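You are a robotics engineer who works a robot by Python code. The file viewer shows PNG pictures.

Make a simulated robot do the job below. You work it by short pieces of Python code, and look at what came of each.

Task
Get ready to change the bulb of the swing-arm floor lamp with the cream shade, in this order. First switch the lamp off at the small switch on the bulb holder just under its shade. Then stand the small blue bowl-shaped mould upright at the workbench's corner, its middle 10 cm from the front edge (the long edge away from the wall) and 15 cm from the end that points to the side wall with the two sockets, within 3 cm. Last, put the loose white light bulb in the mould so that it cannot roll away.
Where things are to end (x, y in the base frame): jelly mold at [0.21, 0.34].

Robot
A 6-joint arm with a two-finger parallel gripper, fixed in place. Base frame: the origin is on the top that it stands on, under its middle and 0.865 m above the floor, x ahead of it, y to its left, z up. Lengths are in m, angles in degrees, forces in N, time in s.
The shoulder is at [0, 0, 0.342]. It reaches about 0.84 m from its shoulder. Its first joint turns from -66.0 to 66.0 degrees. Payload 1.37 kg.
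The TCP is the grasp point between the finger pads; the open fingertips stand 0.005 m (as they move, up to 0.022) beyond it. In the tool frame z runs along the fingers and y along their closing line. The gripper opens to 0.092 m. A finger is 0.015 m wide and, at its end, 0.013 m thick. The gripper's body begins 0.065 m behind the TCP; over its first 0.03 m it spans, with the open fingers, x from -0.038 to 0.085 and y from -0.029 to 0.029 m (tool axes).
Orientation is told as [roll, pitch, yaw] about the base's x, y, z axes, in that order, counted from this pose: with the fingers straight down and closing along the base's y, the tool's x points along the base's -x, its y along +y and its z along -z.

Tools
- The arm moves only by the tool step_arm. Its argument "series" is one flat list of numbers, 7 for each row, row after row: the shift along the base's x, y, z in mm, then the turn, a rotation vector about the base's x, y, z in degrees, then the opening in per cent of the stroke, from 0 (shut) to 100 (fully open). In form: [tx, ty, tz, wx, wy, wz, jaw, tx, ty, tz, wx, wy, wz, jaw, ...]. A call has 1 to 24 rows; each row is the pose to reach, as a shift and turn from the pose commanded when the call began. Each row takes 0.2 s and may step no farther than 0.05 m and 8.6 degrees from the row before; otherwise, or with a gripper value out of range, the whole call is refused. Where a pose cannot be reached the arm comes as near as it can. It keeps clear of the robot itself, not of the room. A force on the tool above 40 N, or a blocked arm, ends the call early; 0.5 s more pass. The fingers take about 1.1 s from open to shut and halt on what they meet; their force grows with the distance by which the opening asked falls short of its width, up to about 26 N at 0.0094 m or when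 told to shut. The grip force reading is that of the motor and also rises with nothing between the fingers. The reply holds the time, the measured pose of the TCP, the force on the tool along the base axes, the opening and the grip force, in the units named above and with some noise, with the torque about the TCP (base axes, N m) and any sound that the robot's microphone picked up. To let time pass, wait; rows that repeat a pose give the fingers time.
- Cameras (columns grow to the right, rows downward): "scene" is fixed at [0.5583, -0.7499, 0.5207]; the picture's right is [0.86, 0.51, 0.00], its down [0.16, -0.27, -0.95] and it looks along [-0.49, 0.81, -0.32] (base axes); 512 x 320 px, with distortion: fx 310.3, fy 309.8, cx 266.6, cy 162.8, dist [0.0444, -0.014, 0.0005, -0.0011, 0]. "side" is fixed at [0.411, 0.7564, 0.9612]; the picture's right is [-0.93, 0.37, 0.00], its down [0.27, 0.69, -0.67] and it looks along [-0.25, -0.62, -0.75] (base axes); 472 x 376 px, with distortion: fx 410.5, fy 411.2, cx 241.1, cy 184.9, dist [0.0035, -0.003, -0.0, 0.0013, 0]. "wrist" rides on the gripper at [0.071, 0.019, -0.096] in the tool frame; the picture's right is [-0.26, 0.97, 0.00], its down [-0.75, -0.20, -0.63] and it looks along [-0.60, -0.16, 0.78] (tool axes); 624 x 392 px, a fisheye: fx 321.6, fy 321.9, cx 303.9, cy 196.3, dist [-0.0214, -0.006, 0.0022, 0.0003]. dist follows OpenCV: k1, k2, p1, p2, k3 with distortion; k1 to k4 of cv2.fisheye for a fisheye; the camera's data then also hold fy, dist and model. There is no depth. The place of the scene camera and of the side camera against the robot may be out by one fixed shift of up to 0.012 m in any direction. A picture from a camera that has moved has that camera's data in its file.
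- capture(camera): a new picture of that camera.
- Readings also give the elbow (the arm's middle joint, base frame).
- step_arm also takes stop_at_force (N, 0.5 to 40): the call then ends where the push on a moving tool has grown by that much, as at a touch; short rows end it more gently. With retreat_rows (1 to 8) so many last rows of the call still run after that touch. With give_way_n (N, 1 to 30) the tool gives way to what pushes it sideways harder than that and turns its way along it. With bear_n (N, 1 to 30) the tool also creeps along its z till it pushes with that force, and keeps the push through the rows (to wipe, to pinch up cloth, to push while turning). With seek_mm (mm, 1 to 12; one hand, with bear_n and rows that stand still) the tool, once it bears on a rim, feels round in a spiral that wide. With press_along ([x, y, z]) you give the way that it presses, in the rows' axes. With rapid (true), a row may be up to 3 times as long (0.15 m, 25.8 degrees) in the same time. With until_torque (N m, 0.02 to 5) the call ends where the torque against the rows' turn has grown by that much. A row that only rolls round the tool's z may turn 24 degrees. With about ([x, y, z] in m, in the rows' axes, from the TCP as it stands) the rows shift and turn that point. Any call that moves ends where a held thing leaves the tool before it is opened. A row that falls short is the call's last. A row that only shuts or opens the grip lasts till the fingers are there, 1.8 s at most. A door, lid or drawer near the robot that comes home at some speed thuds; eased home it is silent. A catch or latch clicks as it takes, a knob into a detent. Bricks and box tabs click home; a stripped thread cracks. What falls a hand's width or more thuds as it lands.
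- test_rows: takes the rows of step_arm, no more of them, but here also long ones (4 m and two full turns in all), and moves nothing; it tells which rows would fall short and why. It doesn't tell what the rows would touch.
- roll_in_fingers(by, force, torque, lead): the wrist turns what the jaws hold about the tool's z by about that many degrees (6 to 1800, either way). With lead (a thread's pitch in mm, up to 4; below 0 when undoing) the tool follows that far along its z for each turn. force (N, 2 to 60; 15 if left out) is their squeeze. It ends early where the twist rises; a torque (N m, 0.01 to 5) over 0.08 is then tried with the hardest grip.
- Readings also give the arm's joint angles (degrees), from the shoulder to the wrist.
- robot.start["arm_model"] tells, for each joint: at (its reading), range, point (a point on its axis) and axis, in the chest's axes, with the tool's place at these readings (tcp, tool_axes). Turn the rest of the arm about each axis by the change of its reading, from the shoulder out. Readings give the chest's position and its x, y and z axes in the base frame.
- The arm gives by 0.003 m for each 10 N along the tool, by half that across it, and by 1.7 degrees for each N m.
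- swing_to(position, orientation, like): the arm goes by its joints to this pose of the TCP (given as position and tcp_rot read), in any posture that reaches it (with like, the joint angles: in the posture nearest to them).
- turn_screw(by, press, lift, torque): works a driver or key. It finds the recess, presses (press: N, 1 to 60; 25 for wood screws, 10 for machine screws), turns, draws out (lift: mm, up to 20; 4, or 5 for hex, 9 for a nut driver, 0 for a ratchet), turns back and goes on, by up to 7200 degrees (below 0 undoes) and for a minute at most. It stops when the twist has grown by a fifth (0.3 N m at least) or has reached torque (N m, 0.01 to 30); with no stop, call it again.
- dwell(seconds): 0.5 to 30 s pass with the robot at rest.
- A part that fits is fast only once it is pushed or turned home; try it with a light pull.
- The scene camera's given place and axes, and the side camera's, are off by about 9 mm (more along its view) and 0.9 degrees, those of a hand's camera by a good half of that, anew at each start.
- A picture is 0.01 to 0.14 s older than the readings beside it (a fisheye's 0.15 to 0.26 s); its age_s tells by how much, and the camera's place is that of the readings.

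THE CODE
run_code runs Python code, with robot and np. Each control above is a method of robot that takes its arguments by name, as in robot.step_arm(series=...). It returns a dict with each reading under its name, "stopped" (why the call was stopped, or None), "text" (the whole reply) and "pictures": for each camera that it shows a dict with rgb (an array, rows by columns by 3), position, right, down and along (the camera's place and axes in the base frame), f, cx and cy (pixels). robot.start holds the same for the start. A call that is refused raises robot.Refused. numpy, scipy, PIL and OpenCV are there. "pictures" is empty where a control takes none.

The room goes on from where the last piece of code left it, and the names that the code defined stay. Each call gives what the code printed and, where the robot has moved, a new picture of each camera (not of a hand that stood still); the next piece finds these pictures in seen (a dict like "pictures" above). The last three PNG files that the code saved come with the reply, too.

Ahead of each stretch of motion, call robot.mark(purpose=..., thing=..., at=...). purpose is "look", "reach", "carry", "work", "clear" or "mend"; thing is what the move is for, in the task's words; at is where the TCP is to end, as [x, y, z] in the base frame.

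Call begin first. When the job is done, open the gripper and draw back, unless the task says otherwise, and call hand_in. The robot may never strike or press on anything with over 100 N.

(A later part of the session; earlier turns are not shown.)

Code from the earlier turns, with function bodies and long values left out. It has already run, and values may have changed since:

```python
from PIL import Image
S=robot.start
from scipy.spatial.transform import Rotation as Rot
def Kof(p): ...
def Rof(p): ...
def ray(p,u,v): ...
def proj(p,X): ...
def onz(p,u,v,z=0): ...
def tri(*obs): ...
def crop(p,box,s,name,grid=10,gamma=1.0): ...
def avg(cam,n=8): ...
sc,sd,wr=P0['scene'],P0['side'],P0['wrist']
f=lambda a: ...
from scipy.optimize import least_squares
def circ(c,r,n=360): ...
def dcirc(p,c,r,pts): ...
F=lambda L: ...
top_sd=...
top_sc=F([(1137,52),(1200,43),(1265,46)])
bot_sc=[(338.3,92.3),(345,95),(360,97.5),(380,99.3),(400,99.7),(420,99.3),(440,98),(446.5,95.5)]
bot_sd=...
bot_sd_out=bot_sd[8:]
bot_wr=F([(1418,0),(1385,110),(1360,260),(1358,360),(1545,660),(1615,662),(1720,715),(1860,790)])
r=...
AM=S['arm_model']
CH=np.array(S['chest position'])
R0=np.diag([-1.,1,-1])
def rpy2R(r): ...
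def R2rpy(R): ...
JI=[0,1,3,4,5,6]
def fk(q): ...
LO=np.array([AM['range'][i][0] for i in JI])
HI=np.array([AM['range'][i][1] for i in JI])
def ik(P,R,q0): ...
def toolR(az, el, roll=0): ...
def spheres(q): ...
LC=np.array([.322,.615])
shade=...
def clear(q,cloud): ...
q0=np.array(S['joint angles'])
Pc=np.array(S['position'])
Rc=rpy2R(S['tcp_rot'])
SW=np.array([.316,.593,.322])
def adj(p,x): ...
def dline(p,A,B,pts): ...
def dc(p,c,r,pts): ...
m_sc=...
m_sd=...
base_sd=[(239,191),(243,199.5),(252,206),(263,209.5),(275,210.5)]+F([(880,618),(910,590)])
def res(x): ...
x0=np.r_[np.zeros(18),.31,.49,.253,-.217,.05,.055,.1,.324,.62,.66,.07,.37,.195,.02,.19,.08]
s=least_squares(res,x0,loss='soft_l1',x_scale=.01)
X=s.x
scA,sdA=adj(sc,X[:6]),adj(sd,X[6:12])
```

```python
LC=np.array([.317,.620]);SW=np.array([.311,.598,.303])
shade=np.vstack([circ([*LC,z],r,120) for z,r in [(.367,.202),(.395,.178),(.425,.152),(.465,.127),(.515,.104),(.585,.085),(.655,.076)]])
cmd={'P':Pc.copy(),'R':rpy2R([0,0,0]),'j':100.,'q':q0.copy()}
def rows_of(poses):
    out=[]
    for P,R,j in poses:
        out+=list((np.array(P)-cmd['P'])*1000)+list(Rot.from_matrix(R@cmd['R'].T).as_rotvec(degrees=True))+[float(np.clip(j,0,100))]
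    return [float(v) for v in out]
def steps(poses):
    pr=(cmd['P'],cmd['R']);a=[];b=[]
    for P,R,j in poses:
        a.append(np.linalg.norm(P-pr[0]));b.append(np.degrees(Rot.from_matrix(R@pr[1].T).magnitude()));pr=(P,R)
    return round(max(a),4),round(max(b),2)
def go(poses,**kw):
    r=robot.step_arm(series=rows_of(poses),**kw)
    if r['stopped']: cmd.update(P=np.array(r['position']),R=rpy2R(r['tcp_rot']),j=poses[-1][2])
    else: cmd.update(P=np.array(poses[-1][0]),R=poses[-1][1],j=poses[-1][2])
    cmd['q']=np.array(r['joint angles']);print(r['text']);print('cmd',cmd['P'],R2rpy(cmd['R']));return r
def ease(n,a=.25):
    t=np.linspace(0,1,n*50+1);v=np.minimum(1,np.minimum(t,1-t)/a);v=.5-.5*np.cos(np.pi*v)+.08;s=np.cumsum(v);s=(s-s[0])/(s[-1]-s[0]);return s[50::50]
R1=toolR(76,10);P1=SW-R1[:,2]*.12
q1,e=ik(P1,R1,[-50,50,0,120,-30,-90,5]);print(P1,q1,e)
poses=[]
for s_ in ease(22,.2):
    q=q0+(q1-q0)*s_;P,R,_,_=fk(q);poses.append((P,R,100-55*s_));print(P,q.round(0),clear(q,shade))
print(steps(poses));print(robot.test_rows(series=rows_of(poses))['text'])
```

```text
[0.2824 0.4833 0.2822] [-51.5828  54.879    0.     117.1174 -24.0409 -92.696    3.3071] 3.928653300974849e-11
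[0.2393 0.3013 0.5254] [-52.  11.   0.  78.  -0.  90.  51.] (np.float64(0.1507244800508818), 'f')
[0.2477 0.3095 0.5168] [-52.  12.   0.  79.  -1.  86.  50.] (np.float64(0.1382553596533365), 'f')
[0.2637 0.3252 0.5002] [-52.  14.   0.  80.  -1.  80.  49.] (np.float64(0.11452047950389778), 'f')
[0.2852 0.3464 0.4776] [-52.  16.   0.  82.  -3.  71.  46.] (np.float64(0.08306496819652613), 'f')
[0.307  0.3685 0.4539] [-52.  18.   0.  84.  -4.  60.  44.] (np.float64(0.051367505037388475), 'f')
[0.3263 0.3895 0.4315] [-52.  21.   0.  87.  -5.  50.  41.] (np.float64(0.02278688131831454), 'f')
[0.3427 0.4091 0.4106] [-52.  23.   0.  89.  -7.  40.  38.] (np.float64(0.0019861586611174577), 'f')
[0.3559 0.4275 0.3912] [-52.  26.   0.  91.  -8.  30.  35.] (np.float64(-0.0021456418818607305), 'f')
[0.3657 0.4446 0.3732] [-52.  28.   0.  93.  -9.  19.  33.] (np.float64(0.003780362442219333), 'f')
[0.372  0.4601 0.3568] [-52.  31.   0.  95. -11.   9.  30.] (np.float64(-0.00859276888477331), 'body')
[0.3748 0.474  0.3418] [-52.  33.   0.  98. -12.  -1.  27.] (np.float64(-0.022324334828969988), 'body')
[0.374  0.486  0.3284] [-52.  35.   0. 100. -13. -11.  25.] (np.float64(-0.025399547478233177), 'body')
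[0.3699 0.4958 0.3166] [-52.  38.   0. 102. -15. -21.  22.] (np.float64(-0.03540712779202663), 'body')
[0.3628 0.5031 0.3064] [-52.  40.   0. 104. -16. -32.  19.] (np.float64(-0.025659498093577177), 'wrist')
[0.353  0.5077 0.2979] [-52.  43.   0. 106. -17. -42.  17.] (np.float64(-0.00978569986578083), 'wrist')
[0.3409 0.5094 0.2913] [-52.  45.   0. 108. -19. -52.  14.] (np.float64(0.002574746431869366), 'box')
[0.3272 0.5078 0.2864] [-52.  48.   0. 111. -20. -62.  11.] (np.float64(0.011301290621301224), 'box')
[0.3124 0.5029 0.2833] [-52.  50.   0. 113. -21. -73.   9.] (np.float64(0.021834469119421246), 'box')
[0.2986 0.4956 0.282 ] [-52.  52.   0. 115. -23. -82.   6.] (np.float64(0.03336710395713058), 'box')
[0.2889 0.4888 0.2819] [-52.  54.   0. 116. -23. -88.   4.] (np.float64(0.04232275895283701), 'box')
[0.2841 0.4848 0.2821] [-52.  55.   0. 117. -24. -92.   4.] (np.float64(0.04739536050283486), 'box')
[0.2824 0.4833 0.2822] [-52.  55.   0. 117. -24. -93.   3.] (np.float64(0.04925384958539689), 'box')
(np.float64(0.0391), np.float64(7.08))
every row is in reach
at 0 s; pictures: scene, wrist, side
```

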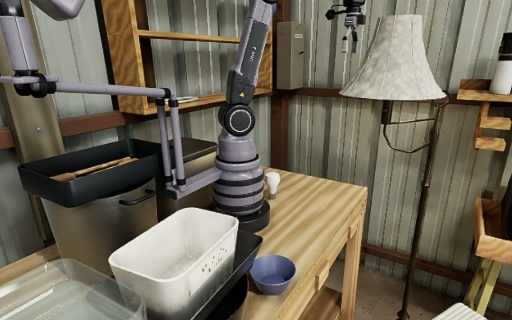

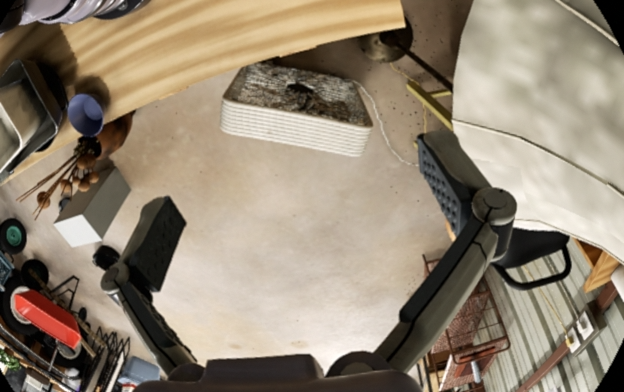

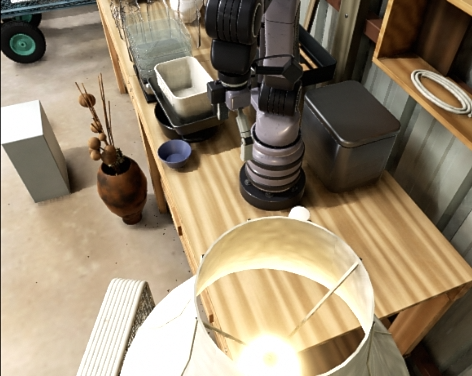

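```python
def bez(C,s):
    C=[np.array(c,float) for c in C]
    while len(C)>1: C=[a+(b-a)*s for a,b in zip(C[:-1],C[1:])]
    return C[0]
def resample(fn,n,a=.2,lin=.045,ang=7.8):
    ss=np.linspace(0,1,300);ps=[fn(s) for s in ss]
    d=[0]+[np.hypot(np.linalg.norm(b[0]-a_[0])/lin,np.degrees(Rot.from_matrix(b[1]@a_[1].T).magnitude())/ang)+1e-9 for a_,b in zip(ps[:-1],ps[1:])]
    c=np.cumsum(d);return np.interp(ease(n,a),c/c[-1],ss)
R1=toolR(76,10);P1=SW-R1[:,2]*.13
q1,e=ik(P1,R1,[-50,50,0,120,-30,-90,5])
C=[q0,[-48,14,0,112,0,60,42],[-44,48,0,146,-12,-75,12],q1]
fn=lambda s:fk(bez(C,s))[:2]
ss=resample(fn,24,.15);poses=[]
for s_ in ss:
    q=bez(C,s_);P,R,_,_=fk(q);poses.append((P,R,100-55*s_));print(P,q.round(0),np.round(clear(q,shade)[0],3),clear(q,shade)[1])
print(steps(poses));print(robot.test_rows(series=rows_of(poses))['text'])
```

```text
[0.2373 0.2984 0.5229] [-51.  11.   0.  79.  -0.  90.  51.] 0.152 f
[0.2409 0.2992 0.5052] [-51.  12.   0.  82.  -0.  87.  50.] 0.139 f
[0.2491 0.3021 0.4726] [-51.  13.   0.  87.  -0.  80.  48.] 0.114 f
[0.2603 0.3067 0.4341] [-50.  14.   0.  93.  -1.  71.  46.] 0.084 f
[0.2716 0.3118 0.3974] [-49.  16.   0.  98.  -1.  62.  44.] 0.058 f
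[0.2825 0.3169 0.363 ] [-49.  18.   0. 102.  -2.  52.  41.] 0.043 f
[0.2926 0.322  0.3312] [-49.  20.   0. 107.  -3.  41.  39.] 0.044 f
[0.3016 0.3275 0.3023] [-48.  23.   0. 111.  -4.  31.  36.] 0.048 f
[0.3091 0.3336 0.2768] [-48.  25.   0. 114.  -5.  20.  33.] 0.061 f
[0.315  0.3404 0.2551] [-48.  28.   0. 117.  -6.   9.  31.] 0.071 box
[0.319  0.3482 0.2375] [-47.  31.   0. 120.  -7.  -2.  28.] 0.074 box
[0.321  0.3568 0.2244] [-47.  33.   0. 123.  -8. -13.  25.] 0.078 box
[0.3212 0.3662 0.2158] [-47.  36.   0. 125. -10. -24.  23.] 0.083 box
[0.3197 0.3763 0.2114] [-47.  39.   0. 127. -11. -35.  20.] 0.086 box
[0.3169 0.3866 0.2109] [-47.  41.   0. 128. -13. -45.  17.] 0.088 box
[0.313  0.3972 0.2138] [-47.  44.   0. 129. -14. -54.  15.] 0.089 box
[0.3083 0.4078 0.2196] [-48.  46.   0. 129. -16. -63.  13.] 0.088 box
[0.3032 0.4185 0.2276] [-48.  48.   0. 128. -17. -71.  10.] 0.086 box
[0.2978 0.4295 0.2375] [-48.  50.   0. 127. -19. -78.   8.] 0.082 box
[0.2924 0.4412 0.2489] [-49.  52.   0. 126. -21. -84.   6.] 0.077 box
[0.2871 0.4538 0.2614] [-50.  53.   0. 123. -22. -89.   5.] 0.07 box
[0.2829 0.4651 0.2724] [-50.  54.   0. 121. -24. -93.   3.] 0.062 box
[0.2807 0.4717 0.2785] [-51.  55.   0. 119. -24. -94.   3.] 0.057 box
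[0.28   0.4738 0.2804] [-51.  55.   0. 119. -25. -94.   3.] 0.056 box
(np.float64(0.0403), np.float64(7.32))
every row is in reach
at 0 s; pictures: scene, wrist, side
```

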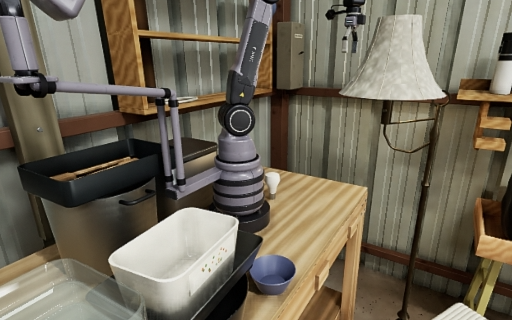

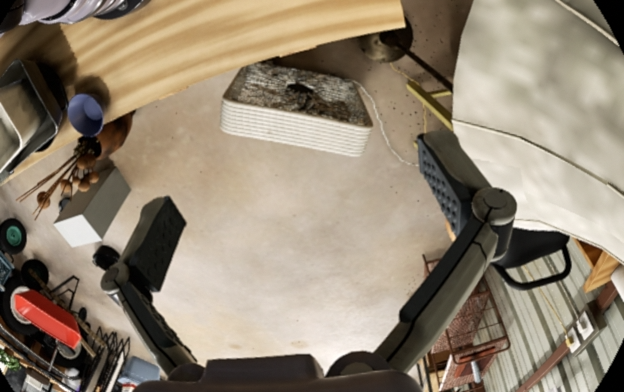

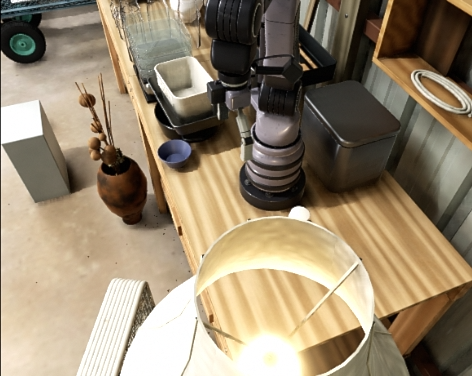

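```python
robot.mark(purpose='reach',thing='small switch on the bulb holder',at=[float(v) for v in P1])
r=go(poses)
W1=avg('wrist');S1=avg('scene');print(W1['position'],proj(W1,SW))
crop(W1,(0,0,624,392),3,'a.png',grid=50)
u,v=proj(W1,SW)[0].astype(int);crop(W1,(u-50,max(v-50,0),u+50,v+50),10,'b.png',gamma=.7)
```

```text
time: 5.2
position: [0.2802, 0.4741, 0.2803]
tcp_rot: [179.8, -80.2, -103.7]
ft_force: [0.2, -0.2, 0.1]
wrist_torque: [-0.01, -0.02, -0.03]
finger_gap: 0.0425
finger_force: 0.1
joint angles: [-51.0, 54.6, 0.0, 118.8, -24.9, -93.7, 2.9]
elbow: [0.1945, 0.2402, 0.5271]
joints allow a turn about the tool's z of: [170.0, -170.0]
chest position: [0.0, 0.0001, 0.3418]
chest axes: [[1.0, 0.0, 0.0], [0.0, 1.0, 0.0], [0.0, 0.0, 1.0]]
cmd [0.28   0.4738 0.2804] [-180.  -80. -104.]
[0.241  0.3997 0.1955] [[301.3709  81.1443]]
at 5 s; pictures: scene, wrist, side, a.png, b.png
```

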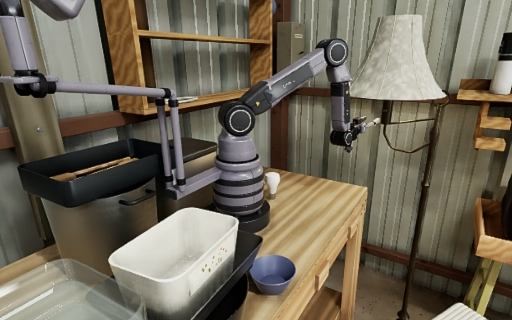

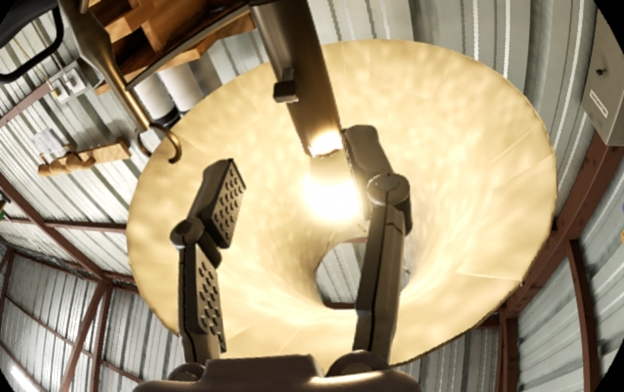

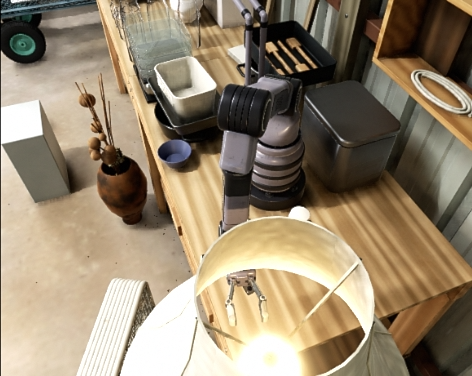

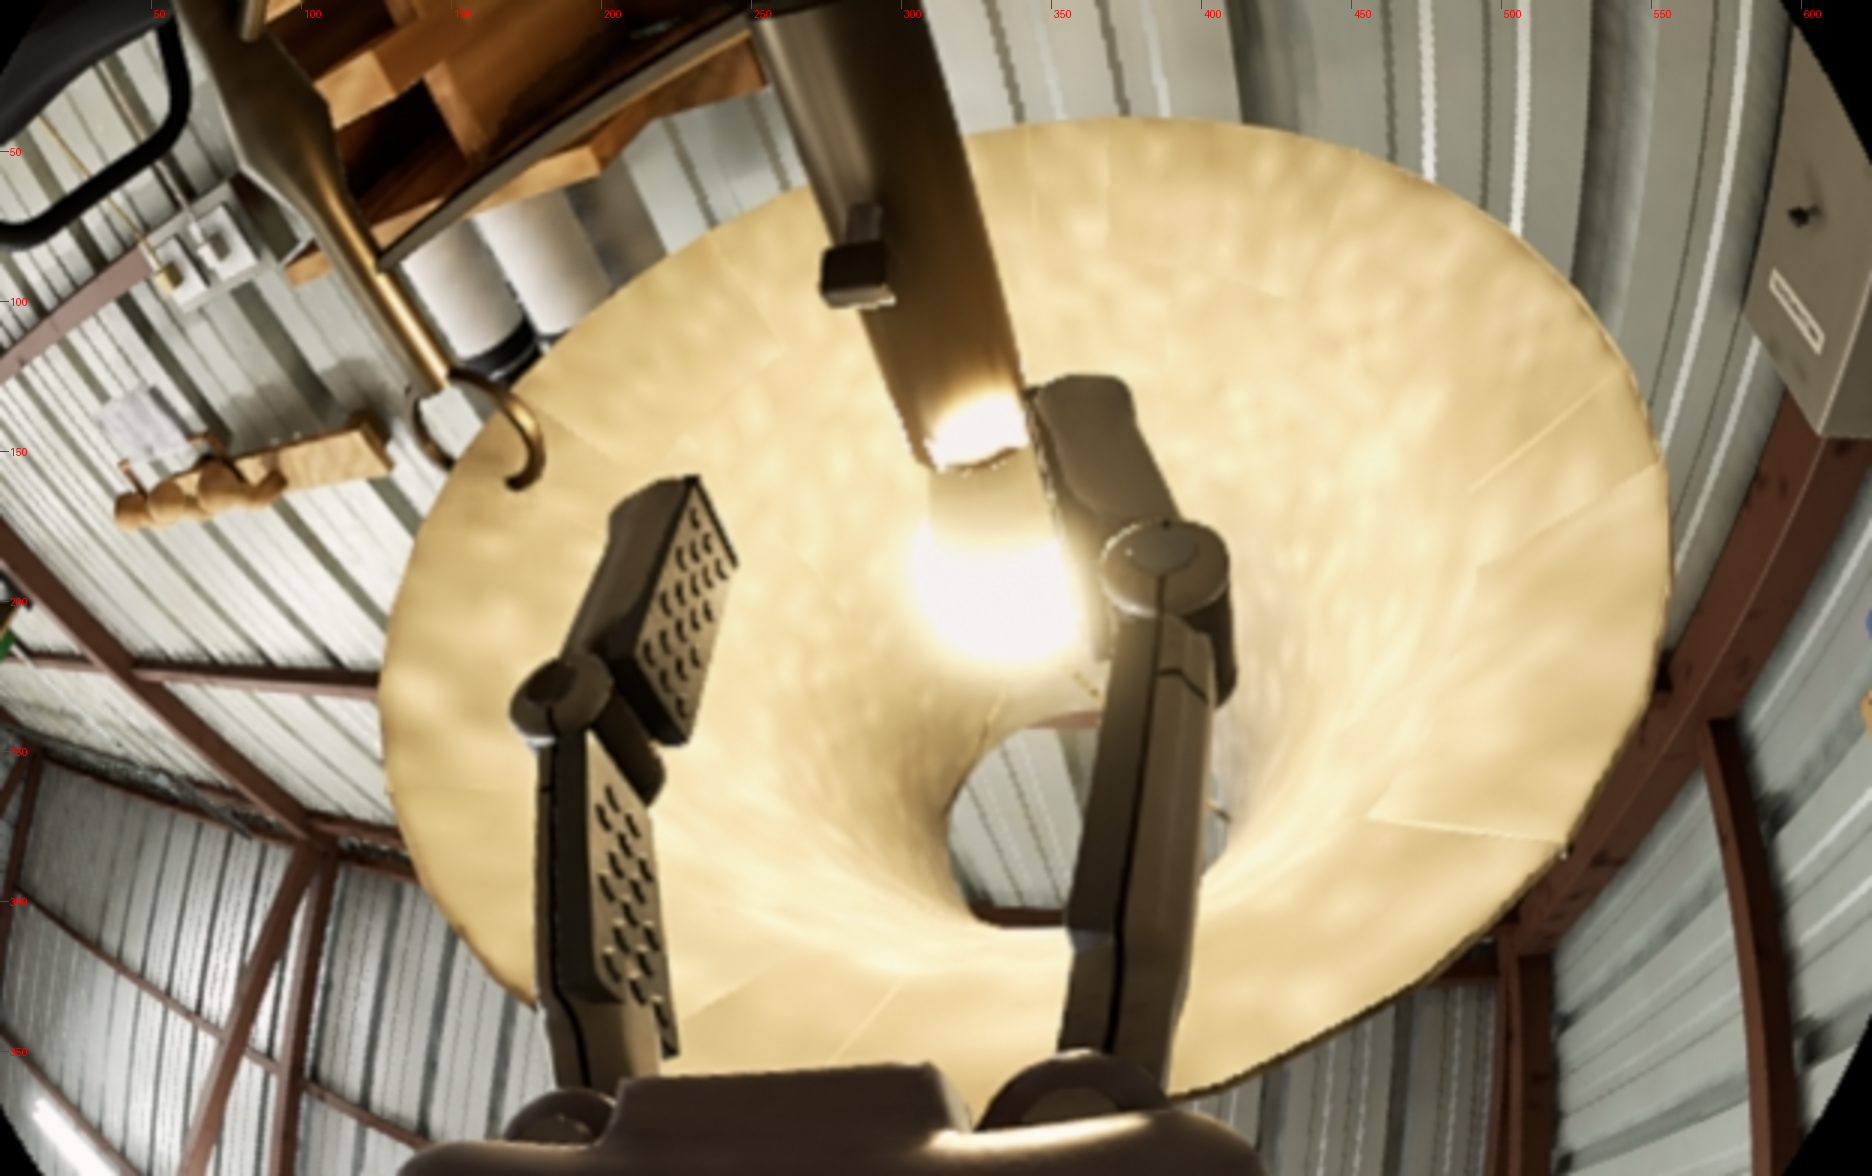

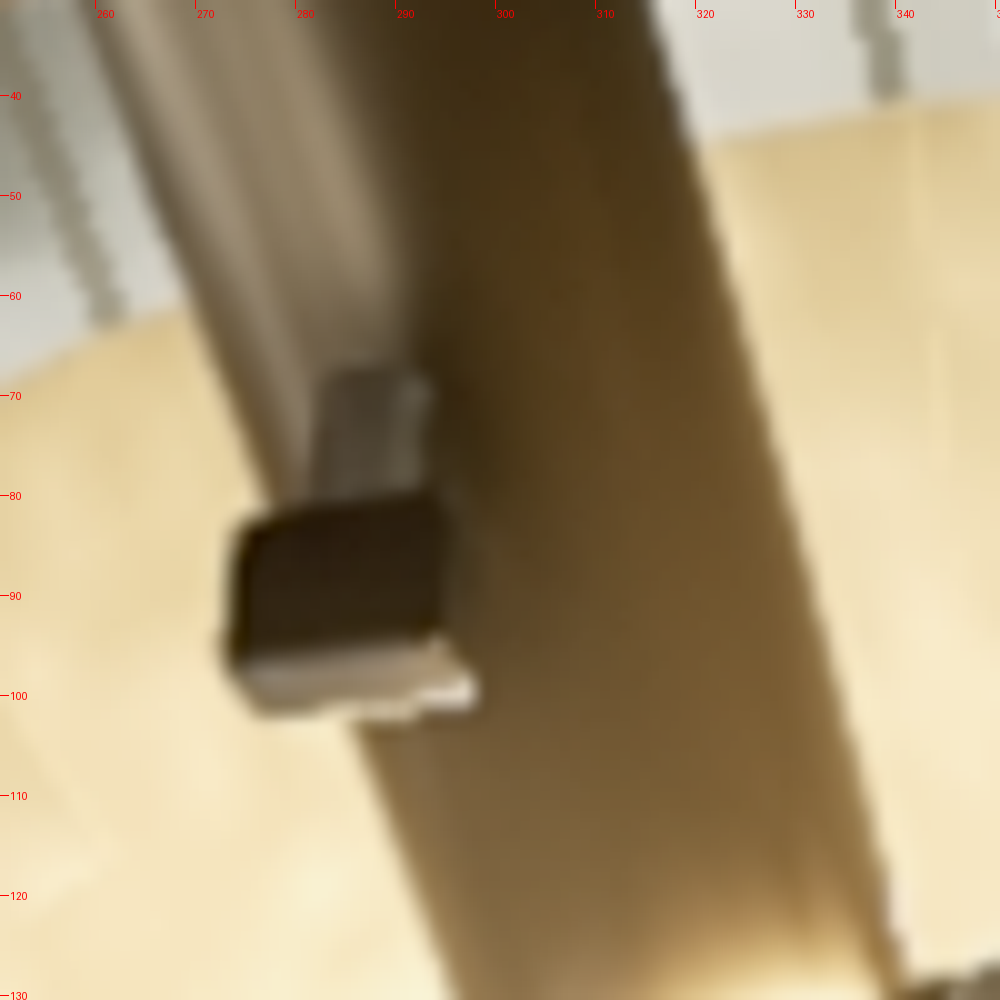

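```python
r1=r
def toolcam(p,r):
    R=rpy2R(r['tcp_rot']);return R.T@(p['position']-np.array(r['position'])),R.T@Rof(p)
print(toolcam(wr,S));print(toolcam(W1,r1))
def pair(p,b1,b2,name,s=9,gamma=.6):
    a=crop(p,b1,s,name,gamma=gamma);b=crop(p,b2,s,name,gamma=gamma)
    im=Image.new('RGB',(a.width+b.width,max(a.height,b.height)));im.paste(a,(0,0));im.paste(b,(a.width,0));im.save(name)
pair(wr,(95,185,195,305),(410,120,520,240),'a.png')
pair(W1,(160,145,260,265),(330,110,430,230),'b.png')
D1=avg('side')
a=crop(S1,(335,95,405,165),12,'c.png',gamma=.7);b=crop(D1,(210,265,280,335),12,'c.png')
im=Image.new('RGB',(1680,840));im.paste(a,(0,0));im.paste(b,(840,0));im.save('c.png')
```

```text
(array([ 0.0725,  0.0204, -0.098 ]), array([[-0.2596, -0.7536, -0.6039],
       [ 0.9657, -0.2033, -0.1616],
       [-0.001 , -0.6251,  0.7805]]))
(array([ 0.0697,  0.0201, -0.0949]), array([[-0.2627, -0.7534, -0.6027],
       [ 0.9649, -0.2074, -0.1614],
       [-0.0033, -0.6239,  0.7815]]))
at 5 s; pictures: a.png, b.png, c.png
```

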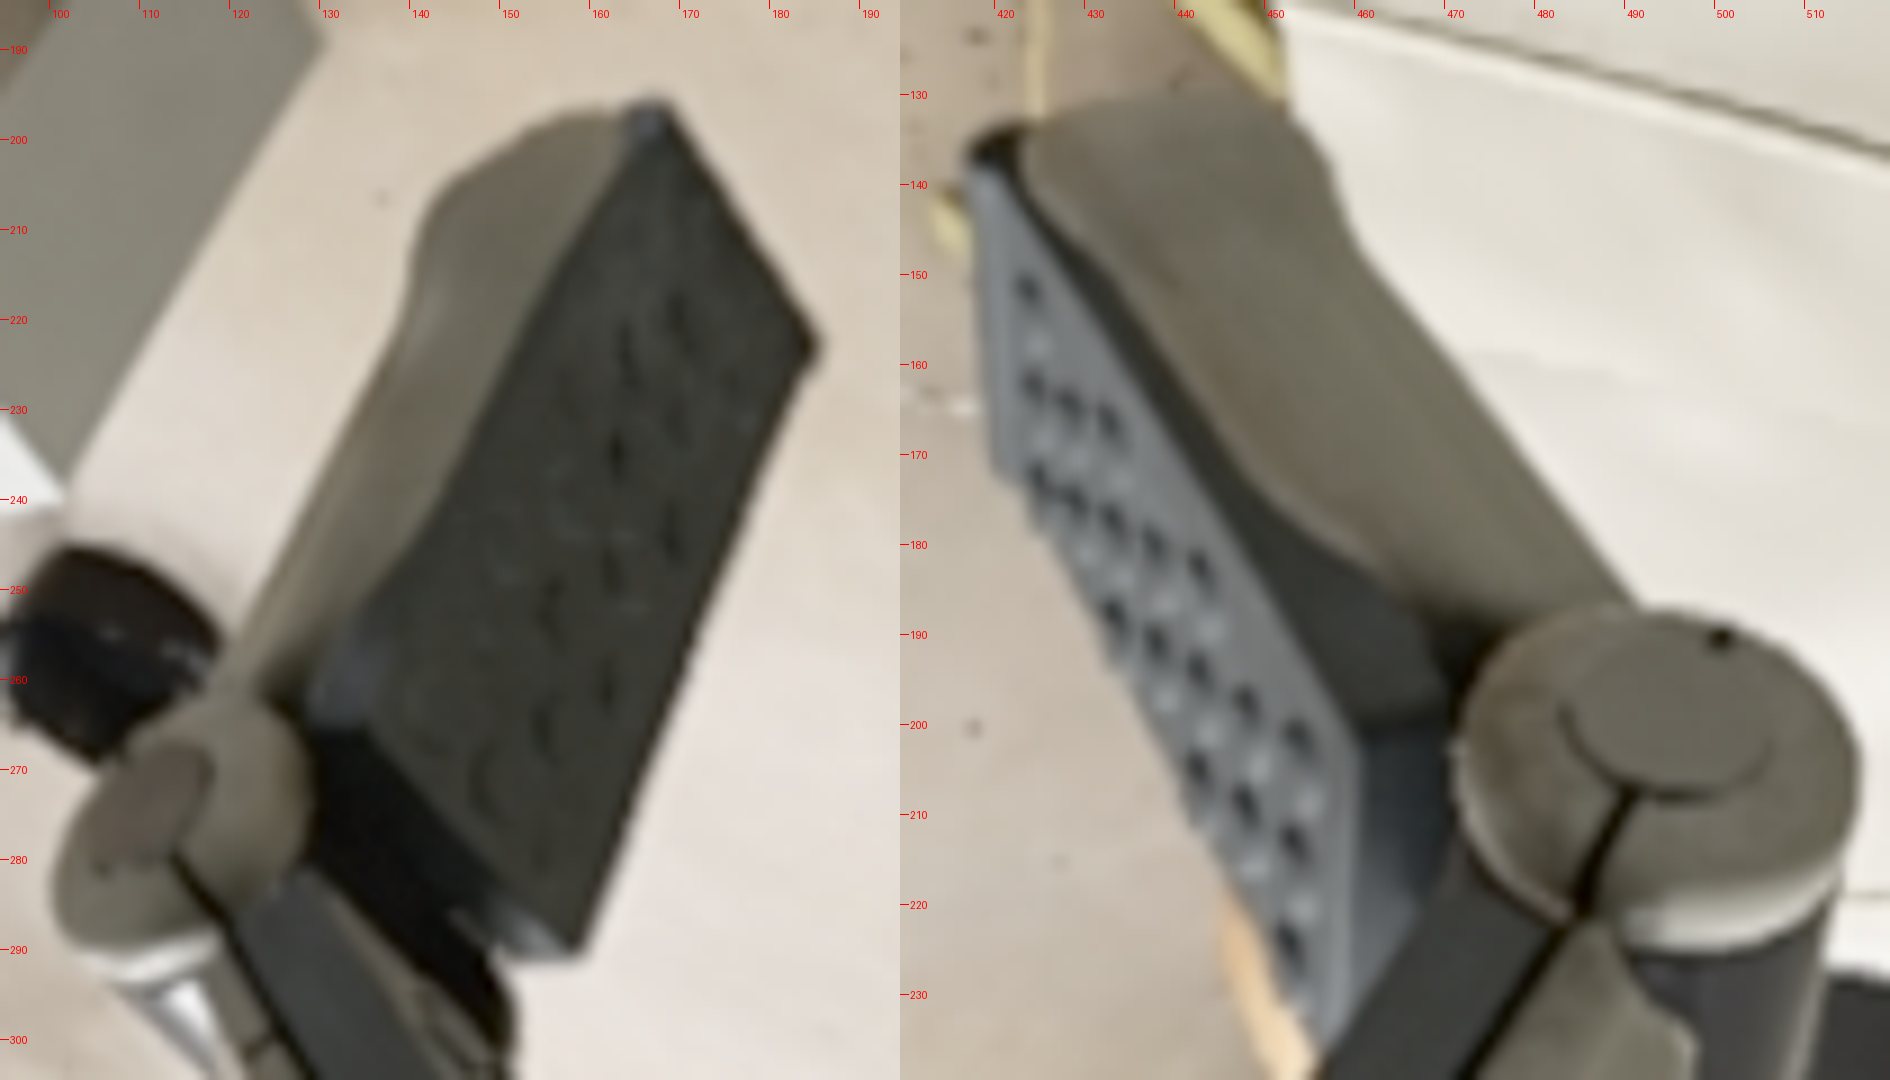

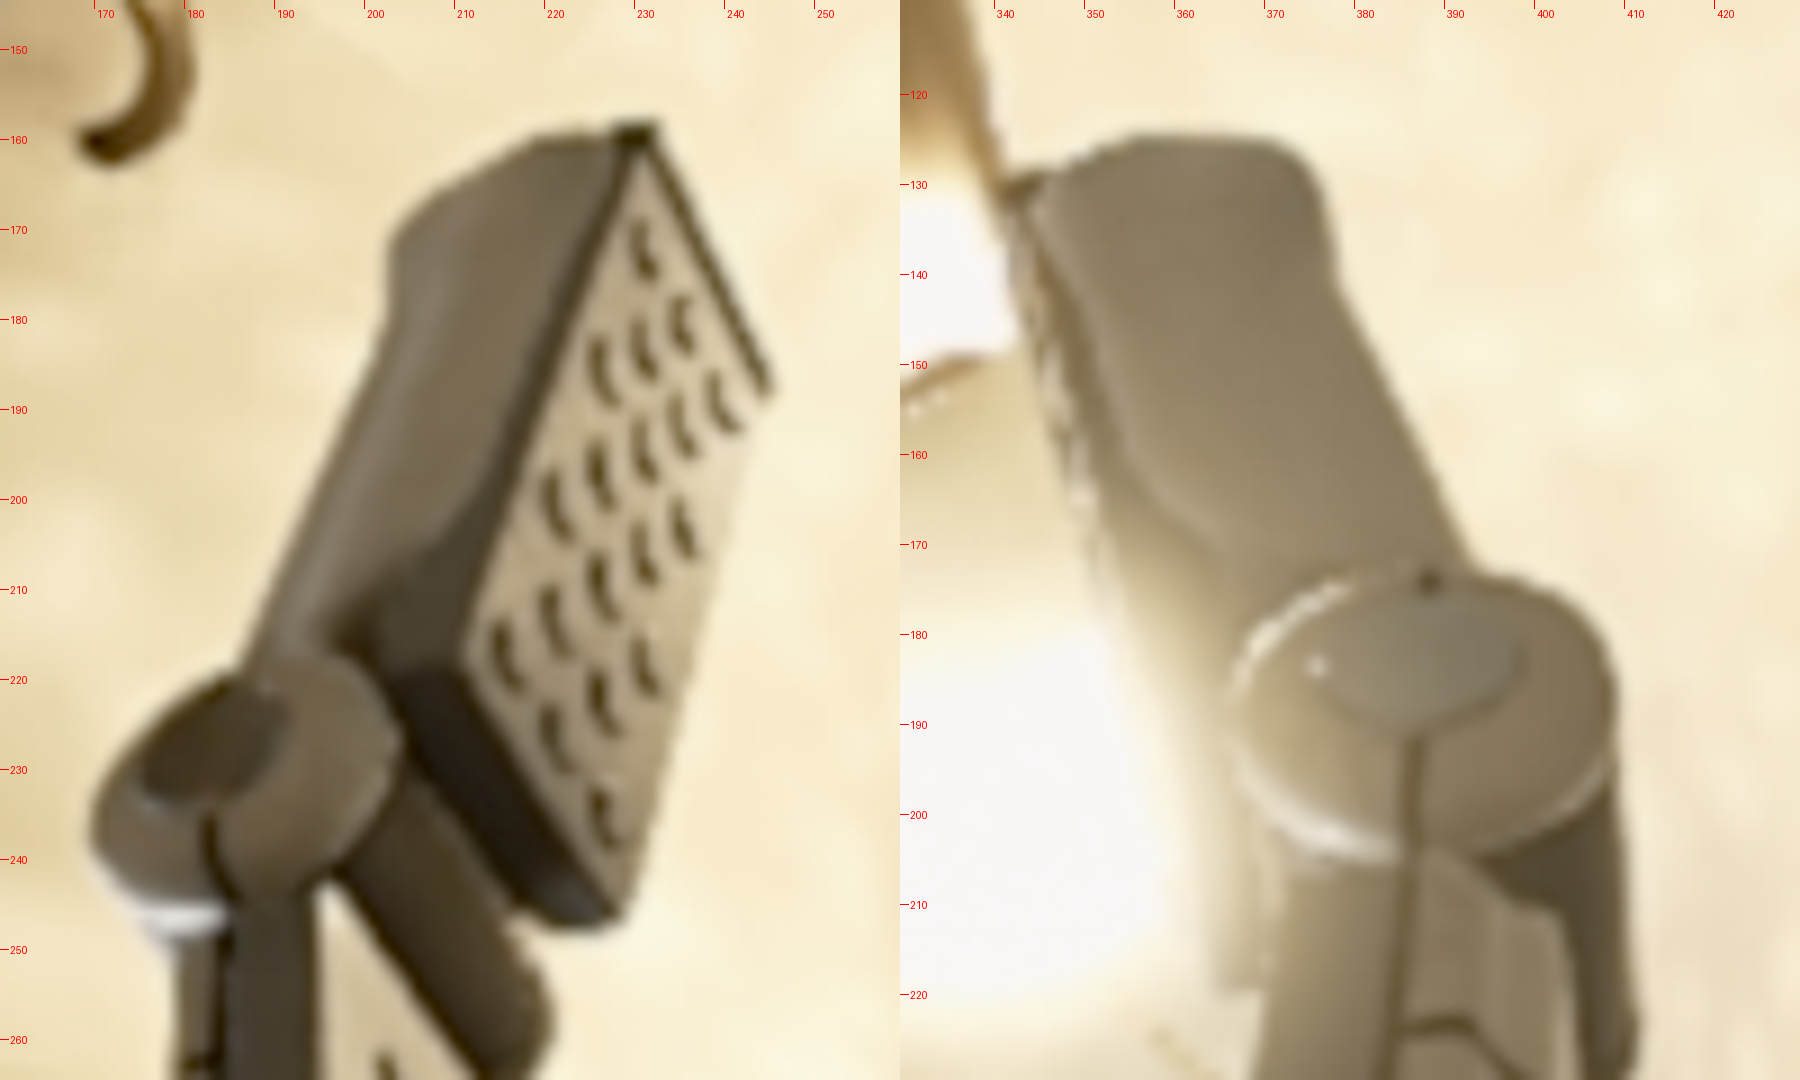

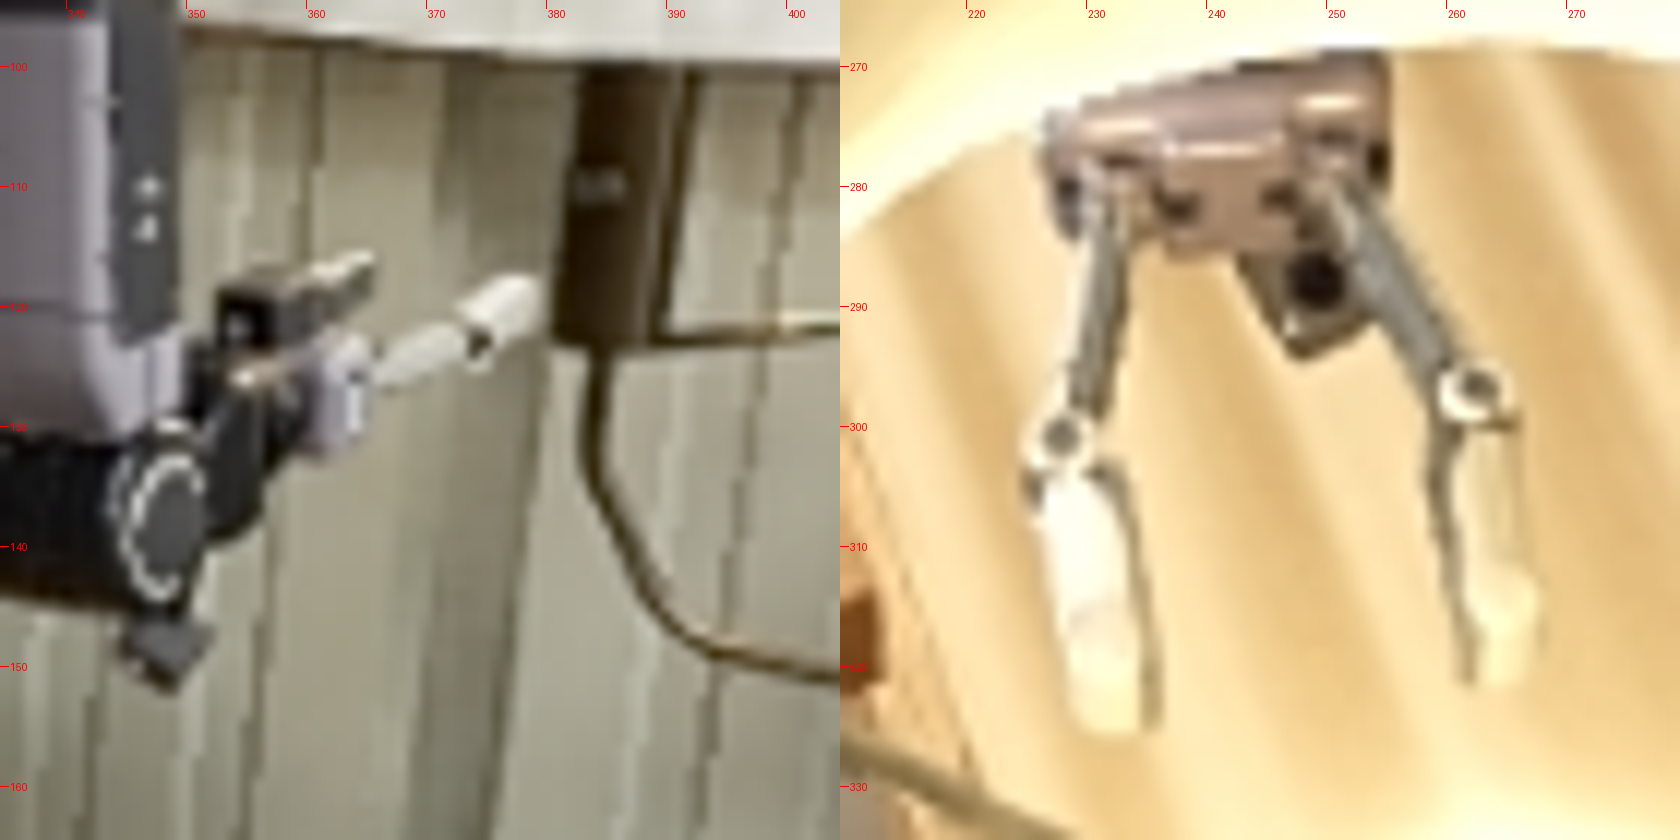

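```python
c0=np.array([.071,.019,-.096]);Rt0=Rot.from_matrix((toolcam(wr,S)[1]+toolcam(W1,r1)[1])/2).as_matrix()
def camT(x):
    q={k:v for k,v in wr.items() if k!='rgb'};R=Rt0@Rot.from_rotvec(x[3:6]).as_matrix();q['position']=c0+x[:3];q['right'],q['down'],q['along']=R.T;return q
FO=[(0,-1,1,0,168.6,195.8),(0,-1,-1,0,186,223),(0,-1,1,1,135.5,265.5),(0,-1,-1,1,159.3,291),(0,1,1,0,416.8,137),(0,1,-1,0,419.5,172),(0,1,1,1,460.5,202),
    (1,-1,1,0,232.5,158),(1,-1,-1,0,245.8,188),(1,-1,1,1,210.5,218.5),(1,-1,-1,1,229,247),(1,1,1,0,340.3,130),(1,1,-1,1,364.8,220)]
PV=[(0,-1,111,274),(0,1,494.5,198.5),(1,-1,183.5,227),(1,1,387.5,183)]
def resf(x):
    p=camT(x);w,L,dl=x[6:9];zt=x[9:11];pv=x[11:14];g=[.092+x[14],.042+x[15]]
    r=[x[:3]/.005,x[3:6]/.008,[(w-.015)/.002,dl/.001,(zt[0]-.005)/.001,x[14]/.0005,x[15]/.0005]]
    for k,sy,sx,b,u,v in FO:r.append(proj(p,[sx*w/2,sy*(g[k]/2+dl),zt[k]-b*L])[0]-[u,v])
    for k,sy,u,v in PV:r.append(proj(p,[pv[0],sy*(g[k]/2+pv[1]),zt[k]-pv[2]])[0]-[u,v])
    return np.concatenate(r)
s=least_squares(resf,np.r_[np.zeros(6),.015,.03,0,.005,.018,.01,.008,.035,0,0],x_scale=.01);XC=s.x
print(XC,s.fun.round(1));print('sd',np.sqrt(np.diag(np.linalg.inv(s.jac.T@s.jac))))
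```

```text
[-0.0083  0.003   0.0069  0.0175  0.0015  0.0049  0.0145  0.0359  0.0017
  0.0047  0.0208  0.0088  0.0105  0.0397  0.      0.0002] [-1.7  0.6  1.4  2.2  0.2  0.6 -0.3  1.7 -0.3  0.1  0.3 -0.4  0.1 -1.2
 -0.4  0.4 -0.1  0.5  1.5  1.3 -0.9  1.2 -1.5 -2.4  0.1 -1.1  0.4 -1.6
 -1.7  1.4 -1.2  1.2  1.   2.2  0.5 -1.5  1.6 -0.2 -0.3 -0.2  0.8  0.1
 -0.1  0.2 -0.6]
sd [0.0009 0.0007 0.0017 0.0057 0.0054 0.002  0.0003 0.0006 0.0005 0.001
 0.0011 0.0005 0.0007 0.0009 0.0005 0.0005]
at 5 s; pictures: none, as the robot has not moved
```

```python
def resf(x):
    p=camT(x);w,L,dl=x[6:9];zt=x[9:11];pv=x[11:14];g=[.092+x[14],.042+x[15]];tl=x[16:18];w2=x[18]
    r=[x[:3]/.005,x[3:6]/.008,[(w-.015)/.002,dl/.002,(zt[0]-.005)/.001,x[14]/.0005,x[15]/.0005,tl[0]/.003,(tl[1]-tl[0])/.001,(w2-w)/.002]]
    for k,sy,sx,b,u,v in FO:r.append((proj(p,[sx*(w2 if b else w)/2,sy*(g[k]/2+dl+b*tl[k]),zt[k]-b*L])[0]-[u,v])/.7)
    for k,sy,u,v in PV:r.append((proj(p,[pv[0],sy*(g[k]/2+pv[1]+tl[k]),zt[k]-pv[2]])[0]-[u,v])/.7)
    return np.concatenate(r)
s=least_squares(resf,np.r_[XC[:16],0,0,.015],x_scale=.01);XC=s.x
print(XC,s.fun.round(1));print('sd',np.sqrt(np.diag(np.linalg.inv(s.jac.T@s.jac))))
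def wcam(P,R,x=None):
    q=camT(XC if x is None else x);Rr=R@Rof(q);q['position']=P+R@q['position'];q['right'],q['down'],q['along']=Rr.T;return q
def meas(n=10):
    rs=[robot.capture(camera='side') for _ in range(n)]
    return rs
rs=meas(3);print(rs[0].keys(),rs[0]['text'])
w1=wcam(P1,R1)
rim1=F([(380,690),(395,590),(450,470),(560,345),(700,232),(800,188),(970,133),(1130,117),(1300,138),(1450,190),(1580,290),(1650,420),(1672,580),(1640,720),(1560,860),(1400,1000),(1250,1078),(520,1000),(430,880),(390,770)])
s=least_squares(lambda x:np.r_[dc(w1,x[:3],x[3],rim1),dc(scA,x[:3],x[3],bot_sc),dc(sdA,x[:3],x[3],bot_sd_out)/3],[.317,.62,.369,.2],x_scale=.01);print('rim',s.x,s.fun.round(1))
print('key tip',tri((w1,285.3,98.7),(scA,384.3,110)))
print('holder bottom',[ray(w1,u,v)[1] for u,v in [(259,31),(296,130),(315,31),(341,128)]])
for u,v in [(259,31),(277,80),(296,130),(315,31),(329,80),(341,128)]:
    o,d=ray(w1,u,v);print(o,np.degrees(np.arctan2(d[1],d[0])))
for z in (.300,.305,.31):
    print(z,[onz(w1,u,v,z)[:2] for u,v in [(272.7,97),(294.5,94.5),(274,82.5),(295,79),(283,68),(293,67.5)]])
for s_ in(-1,1):
    T=P1+R1@np.array([0,s_*.029,.02]);print(proj(scA,T),proj(sdA,T),proj(sdA,P1+R1@np.array([-.009,s_*.0316,-.019])))
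```

```text
[-0.0065  0.0034  0.0082  0.0004  0.0029  0.0078  0.0152  0.0346  0.0011
  0.0047  0.0204  0.0092  0.0093  0.0388  0.0002 -0.0001  0.0017  0.0015
  0.0141] [-1.3  0.7  1.6  0.1  0.4  1.   0.1  0.6 -0.3  0.4 -0.3  0.6 -0.2 -0.6
  0.   0.2  0.5  0.7  0.3  0.1 -0.6  0.  -0.1 -0.9 -0.1  0.2 -0.3 -0.3
 -0.5  0.  -0.1 -1.2  0.6 -0.3 -0.3  0.4  0.2  1.   0.3  0.3  0.  -0.7
  0.2  0.7  0.   0.2 -0.1 -0.4]
sd [0.0011 0.0007 0.0017 0.0061 0.0046 0.0016 0.0003 0.0006 0.0006 0.001
 0.001  0.0004 0.0007 0.0008 0.0005 0.0005 0.0003 0.0002 0.0003]
dict_keys(['stopped', 'text', 'taken', 'pictures']) taken
rim [0.311  0.6198 0.3706 0.1992] [-0.6 -0.8 -0.   2.3 -0.   1.8  0.8  0.7  1.  -0.9 -2.2 -0.3 -0.3 -0.3
 -0.8  0.9  1.1 -1.   1.   0.7 -0.5  0.2  0.6  0.9  0.7  0.5  1.1  2.8
  0.1  1.1  1.   1.3 -1.3 -1.5 -1.9]
key tip (array([0.3145, 0.5774, 0.3068]), [0.00037610556216208045, 0.00037610556216203134])
holder bottom [array([0.3847, 0.8789, 0.2819]), array([0.3256, 0.7476, 0.5789]), array([0.2289, 0.9154, 0.331 ]), array([0.1914, 0.7723, 0.6057])]
[0.2401 0.4061 0.2017] 66.36347047469751
[0.2401 0.4061 0.2017] 66.32066115914118
[0.2401 0.4061 0.2017] 66.46183858457672
[0.2401 0.4061 0.2017] 75.96198966684732
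[0.2401 0.4061 0.2017] 76.08903153440802
[0.2401 0.4061 0.2017] 76.08085612785854
0.3 [array([0.3189, 0.5702]), array([0.304 , 0.5694]), array([0.3232, 0.5894]), array([0.308 , 0.5897]), array([0.3217, 0.61  ]), array([0.3135, 0.6081])]
0.305 [array([0.3229, 0.5785]), array([0.3073, 0.5777]), array([0.3275, 0.5988]), array([0.3115, 0.5991]), array([0.3258, 0.6204]), array([0.3172, 0.6183])]
0.31 [array([0.3269, 0.5868]), array([0.3105, 0.586 ]), array([0.3317, 0.6081]), array([0.3149, 0.6084]), array([0.33  , 0.6308]), array([0.3209, 0.6286])]
[[377.9706 119.2961]] [[232.8242 322.844 ]] [[228.657  300.6639]]
[[363.9803 117.3483]] [[266.3934 318.6773]] [[264.0124 296.4552]]
at 5 s; pictures: none, as the robot has not moved
```

```python
LC=np.array([.312,.621])
shade=np.vstack([circ([*LC,z],r,180) for z,r in [(.369,.201),(.395,.178),(.425,.152),(.465,.127),(.515,.104),(.585,.085),(.655,.076)]])
def spheres(q):
    P,R,pts,axs=fk(q);L=[]
    for a,b,r,n in [(pts[1],pts[2],.055,'upper'),(pts[2],pts[3],.055,'elbow'),(pts[3],pts[4],.045,'fore'),(pts[4],pts[5],.038,'wrist')]:
        for s in np.linspace(0,1,10):L.append((a+(b-a)*s,r,n))
    for c,r,n in [((0,0,-.1),.035,'body'),((0,0,-.08),.035,'body'),((-.025,0,-.08),.02,'box'),((-.025,0,-.1),.02,'box'),((.078,.02,-.105),.028,'cam'),((0,.03,-.02),.012,'f'),((0,-.03,-.02),.012,'f'),((0,.025,.012),.011,'f'),((0,-.025,.012),.011,'f')]:
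        L.append((P+R@np.array(c),r,n))
    return L
def slerp(Ra,Rb,s): return Rot.from_rotvec(Rot.from_matrix(Rb@Ra.T).as_rotvec()*s).as_matrix()@Ra
def line(P,R,j,n,a=.3):
    return [(cmd['P']+(np.array(P)-cmd['P'])*s,slerp(cmd['R'],R,s),cmd['j']+(j-cmd['j'])*s) for s in ease(n,a)]
def check(poses,clouds,every=1):
    q=cmd['q']
    for i,(P,R,j) in enumerate(poses):
        q,e=ik(P,R,q)
        if i%every==0 or i==len(poses)-1: print(i,P,q.round(0),round(e,1),[(round(float(a),3),b) for a,b in (clear(q,c) for c in clouds)])
    print(steps(poses))
R2=toolR(90,2);P2=np.array([.315,.522,.303])
poses=line(P2,R2,36,6);check(poses,[shade])
for roll in (-90,0,90):
    q,e=ik(np.array([.315,.572,.305]),toolR(90,0,roll),cmd['q']);print(q,clear(q,shade))
```

```text
0 [0.2823 0.4769 0.2819] [-51.  54.   0. 118. -26. -93.   3.] 0.0 [(0.061, 'box')]
1 [0.2895 0.4869 0.2866] [-49.  54.   0. 115. -30. -88.   6.] 0.0 [(0.051, 'box')]
2 [0.2976 0.498  0.2918] [-48.  53.   0. 111. -35. -83.   9.] 0.0 [(0.041, 'box')]
3 [0.3057 0.5091 0.297 ] [-47.  53.   0. 107. -40. -78.  13.] 0.0 [(0.033, 'box')]
4 [0.3128 0.519  0.3016] [-46.  53.   0. 103. -45. -74.  17.] 0.0 [(0.027, 'box')]
5 [0.315 0.522 0.303] [-46.  53.   0. 101. -46. -73.  19.] 0.0 [(0.025, 'box')]
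(np.float64(0.0147), np.float64(3.72))
[-50.1856  54.9352   0.      91.5043 -45.0011 -64.8684 -66.9813] (np.float64(0.021754666326186722), 'fore')
[-50.1845  54.9345   0.      91.5023 -45.0032 -64.8669  23.0213] (np.float64(0.021750119720940833), 'fore')
[-50.1833  54.9369   0.      91.4998 -45.0044 -64.8673 113.0219] (np.float64(0.021754728181300767), 'fore')
at 5 s; pictures: none, as the robot has not moved
```

```python
robot.mark(purpose='reach',thing='small switch on the bulb holder',at=[float(v) for v in P2])
r2=go(poses)
W2=avg('wrist');S2=avg('scene');w2=wcam(P2,R2)
u,v=proj(w2,[.3145,.58,.305])[0].astype(int);print(u,v);crop(W2,(u-60,max(v-60,0),u+60,v+60),10,'a.png',gamma=.7)
crop(S2,(315,60,415,170),10,'b.png',gamma=.7)
```

```text
time: 6.8
position: [0.3157, 0.5234, 0.3052]
tcp_rot: [-175.5, -88.2, -94.6]
ft_force: [-0.1, 0.3, -0.2]
wrist_torque: [0.02, -0.02, -0.01]
finger_gap: 0.034
finger_force: 0.0
joint angles: [-46.2, 52.4, 0.0, 101.1, -46.2, -72.9, 18.7]
elbow: [0.2086, 0.2201, 0.5371]
joints allow a turn about the tool's z of: [150.0, -190.0]
chest position: [0.0, 0.0001, 0.3418]
chest axes: [[1.0, 0.0, 0.0], [0.0, 1.0, 0.0], [0.0, 0.0, 1.0]]
cmd [0.315 0.522 0.303] [180. -88. -90.]
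293 119
at 7 s; pictures: scene, wrist, side, a.png, b.png
```

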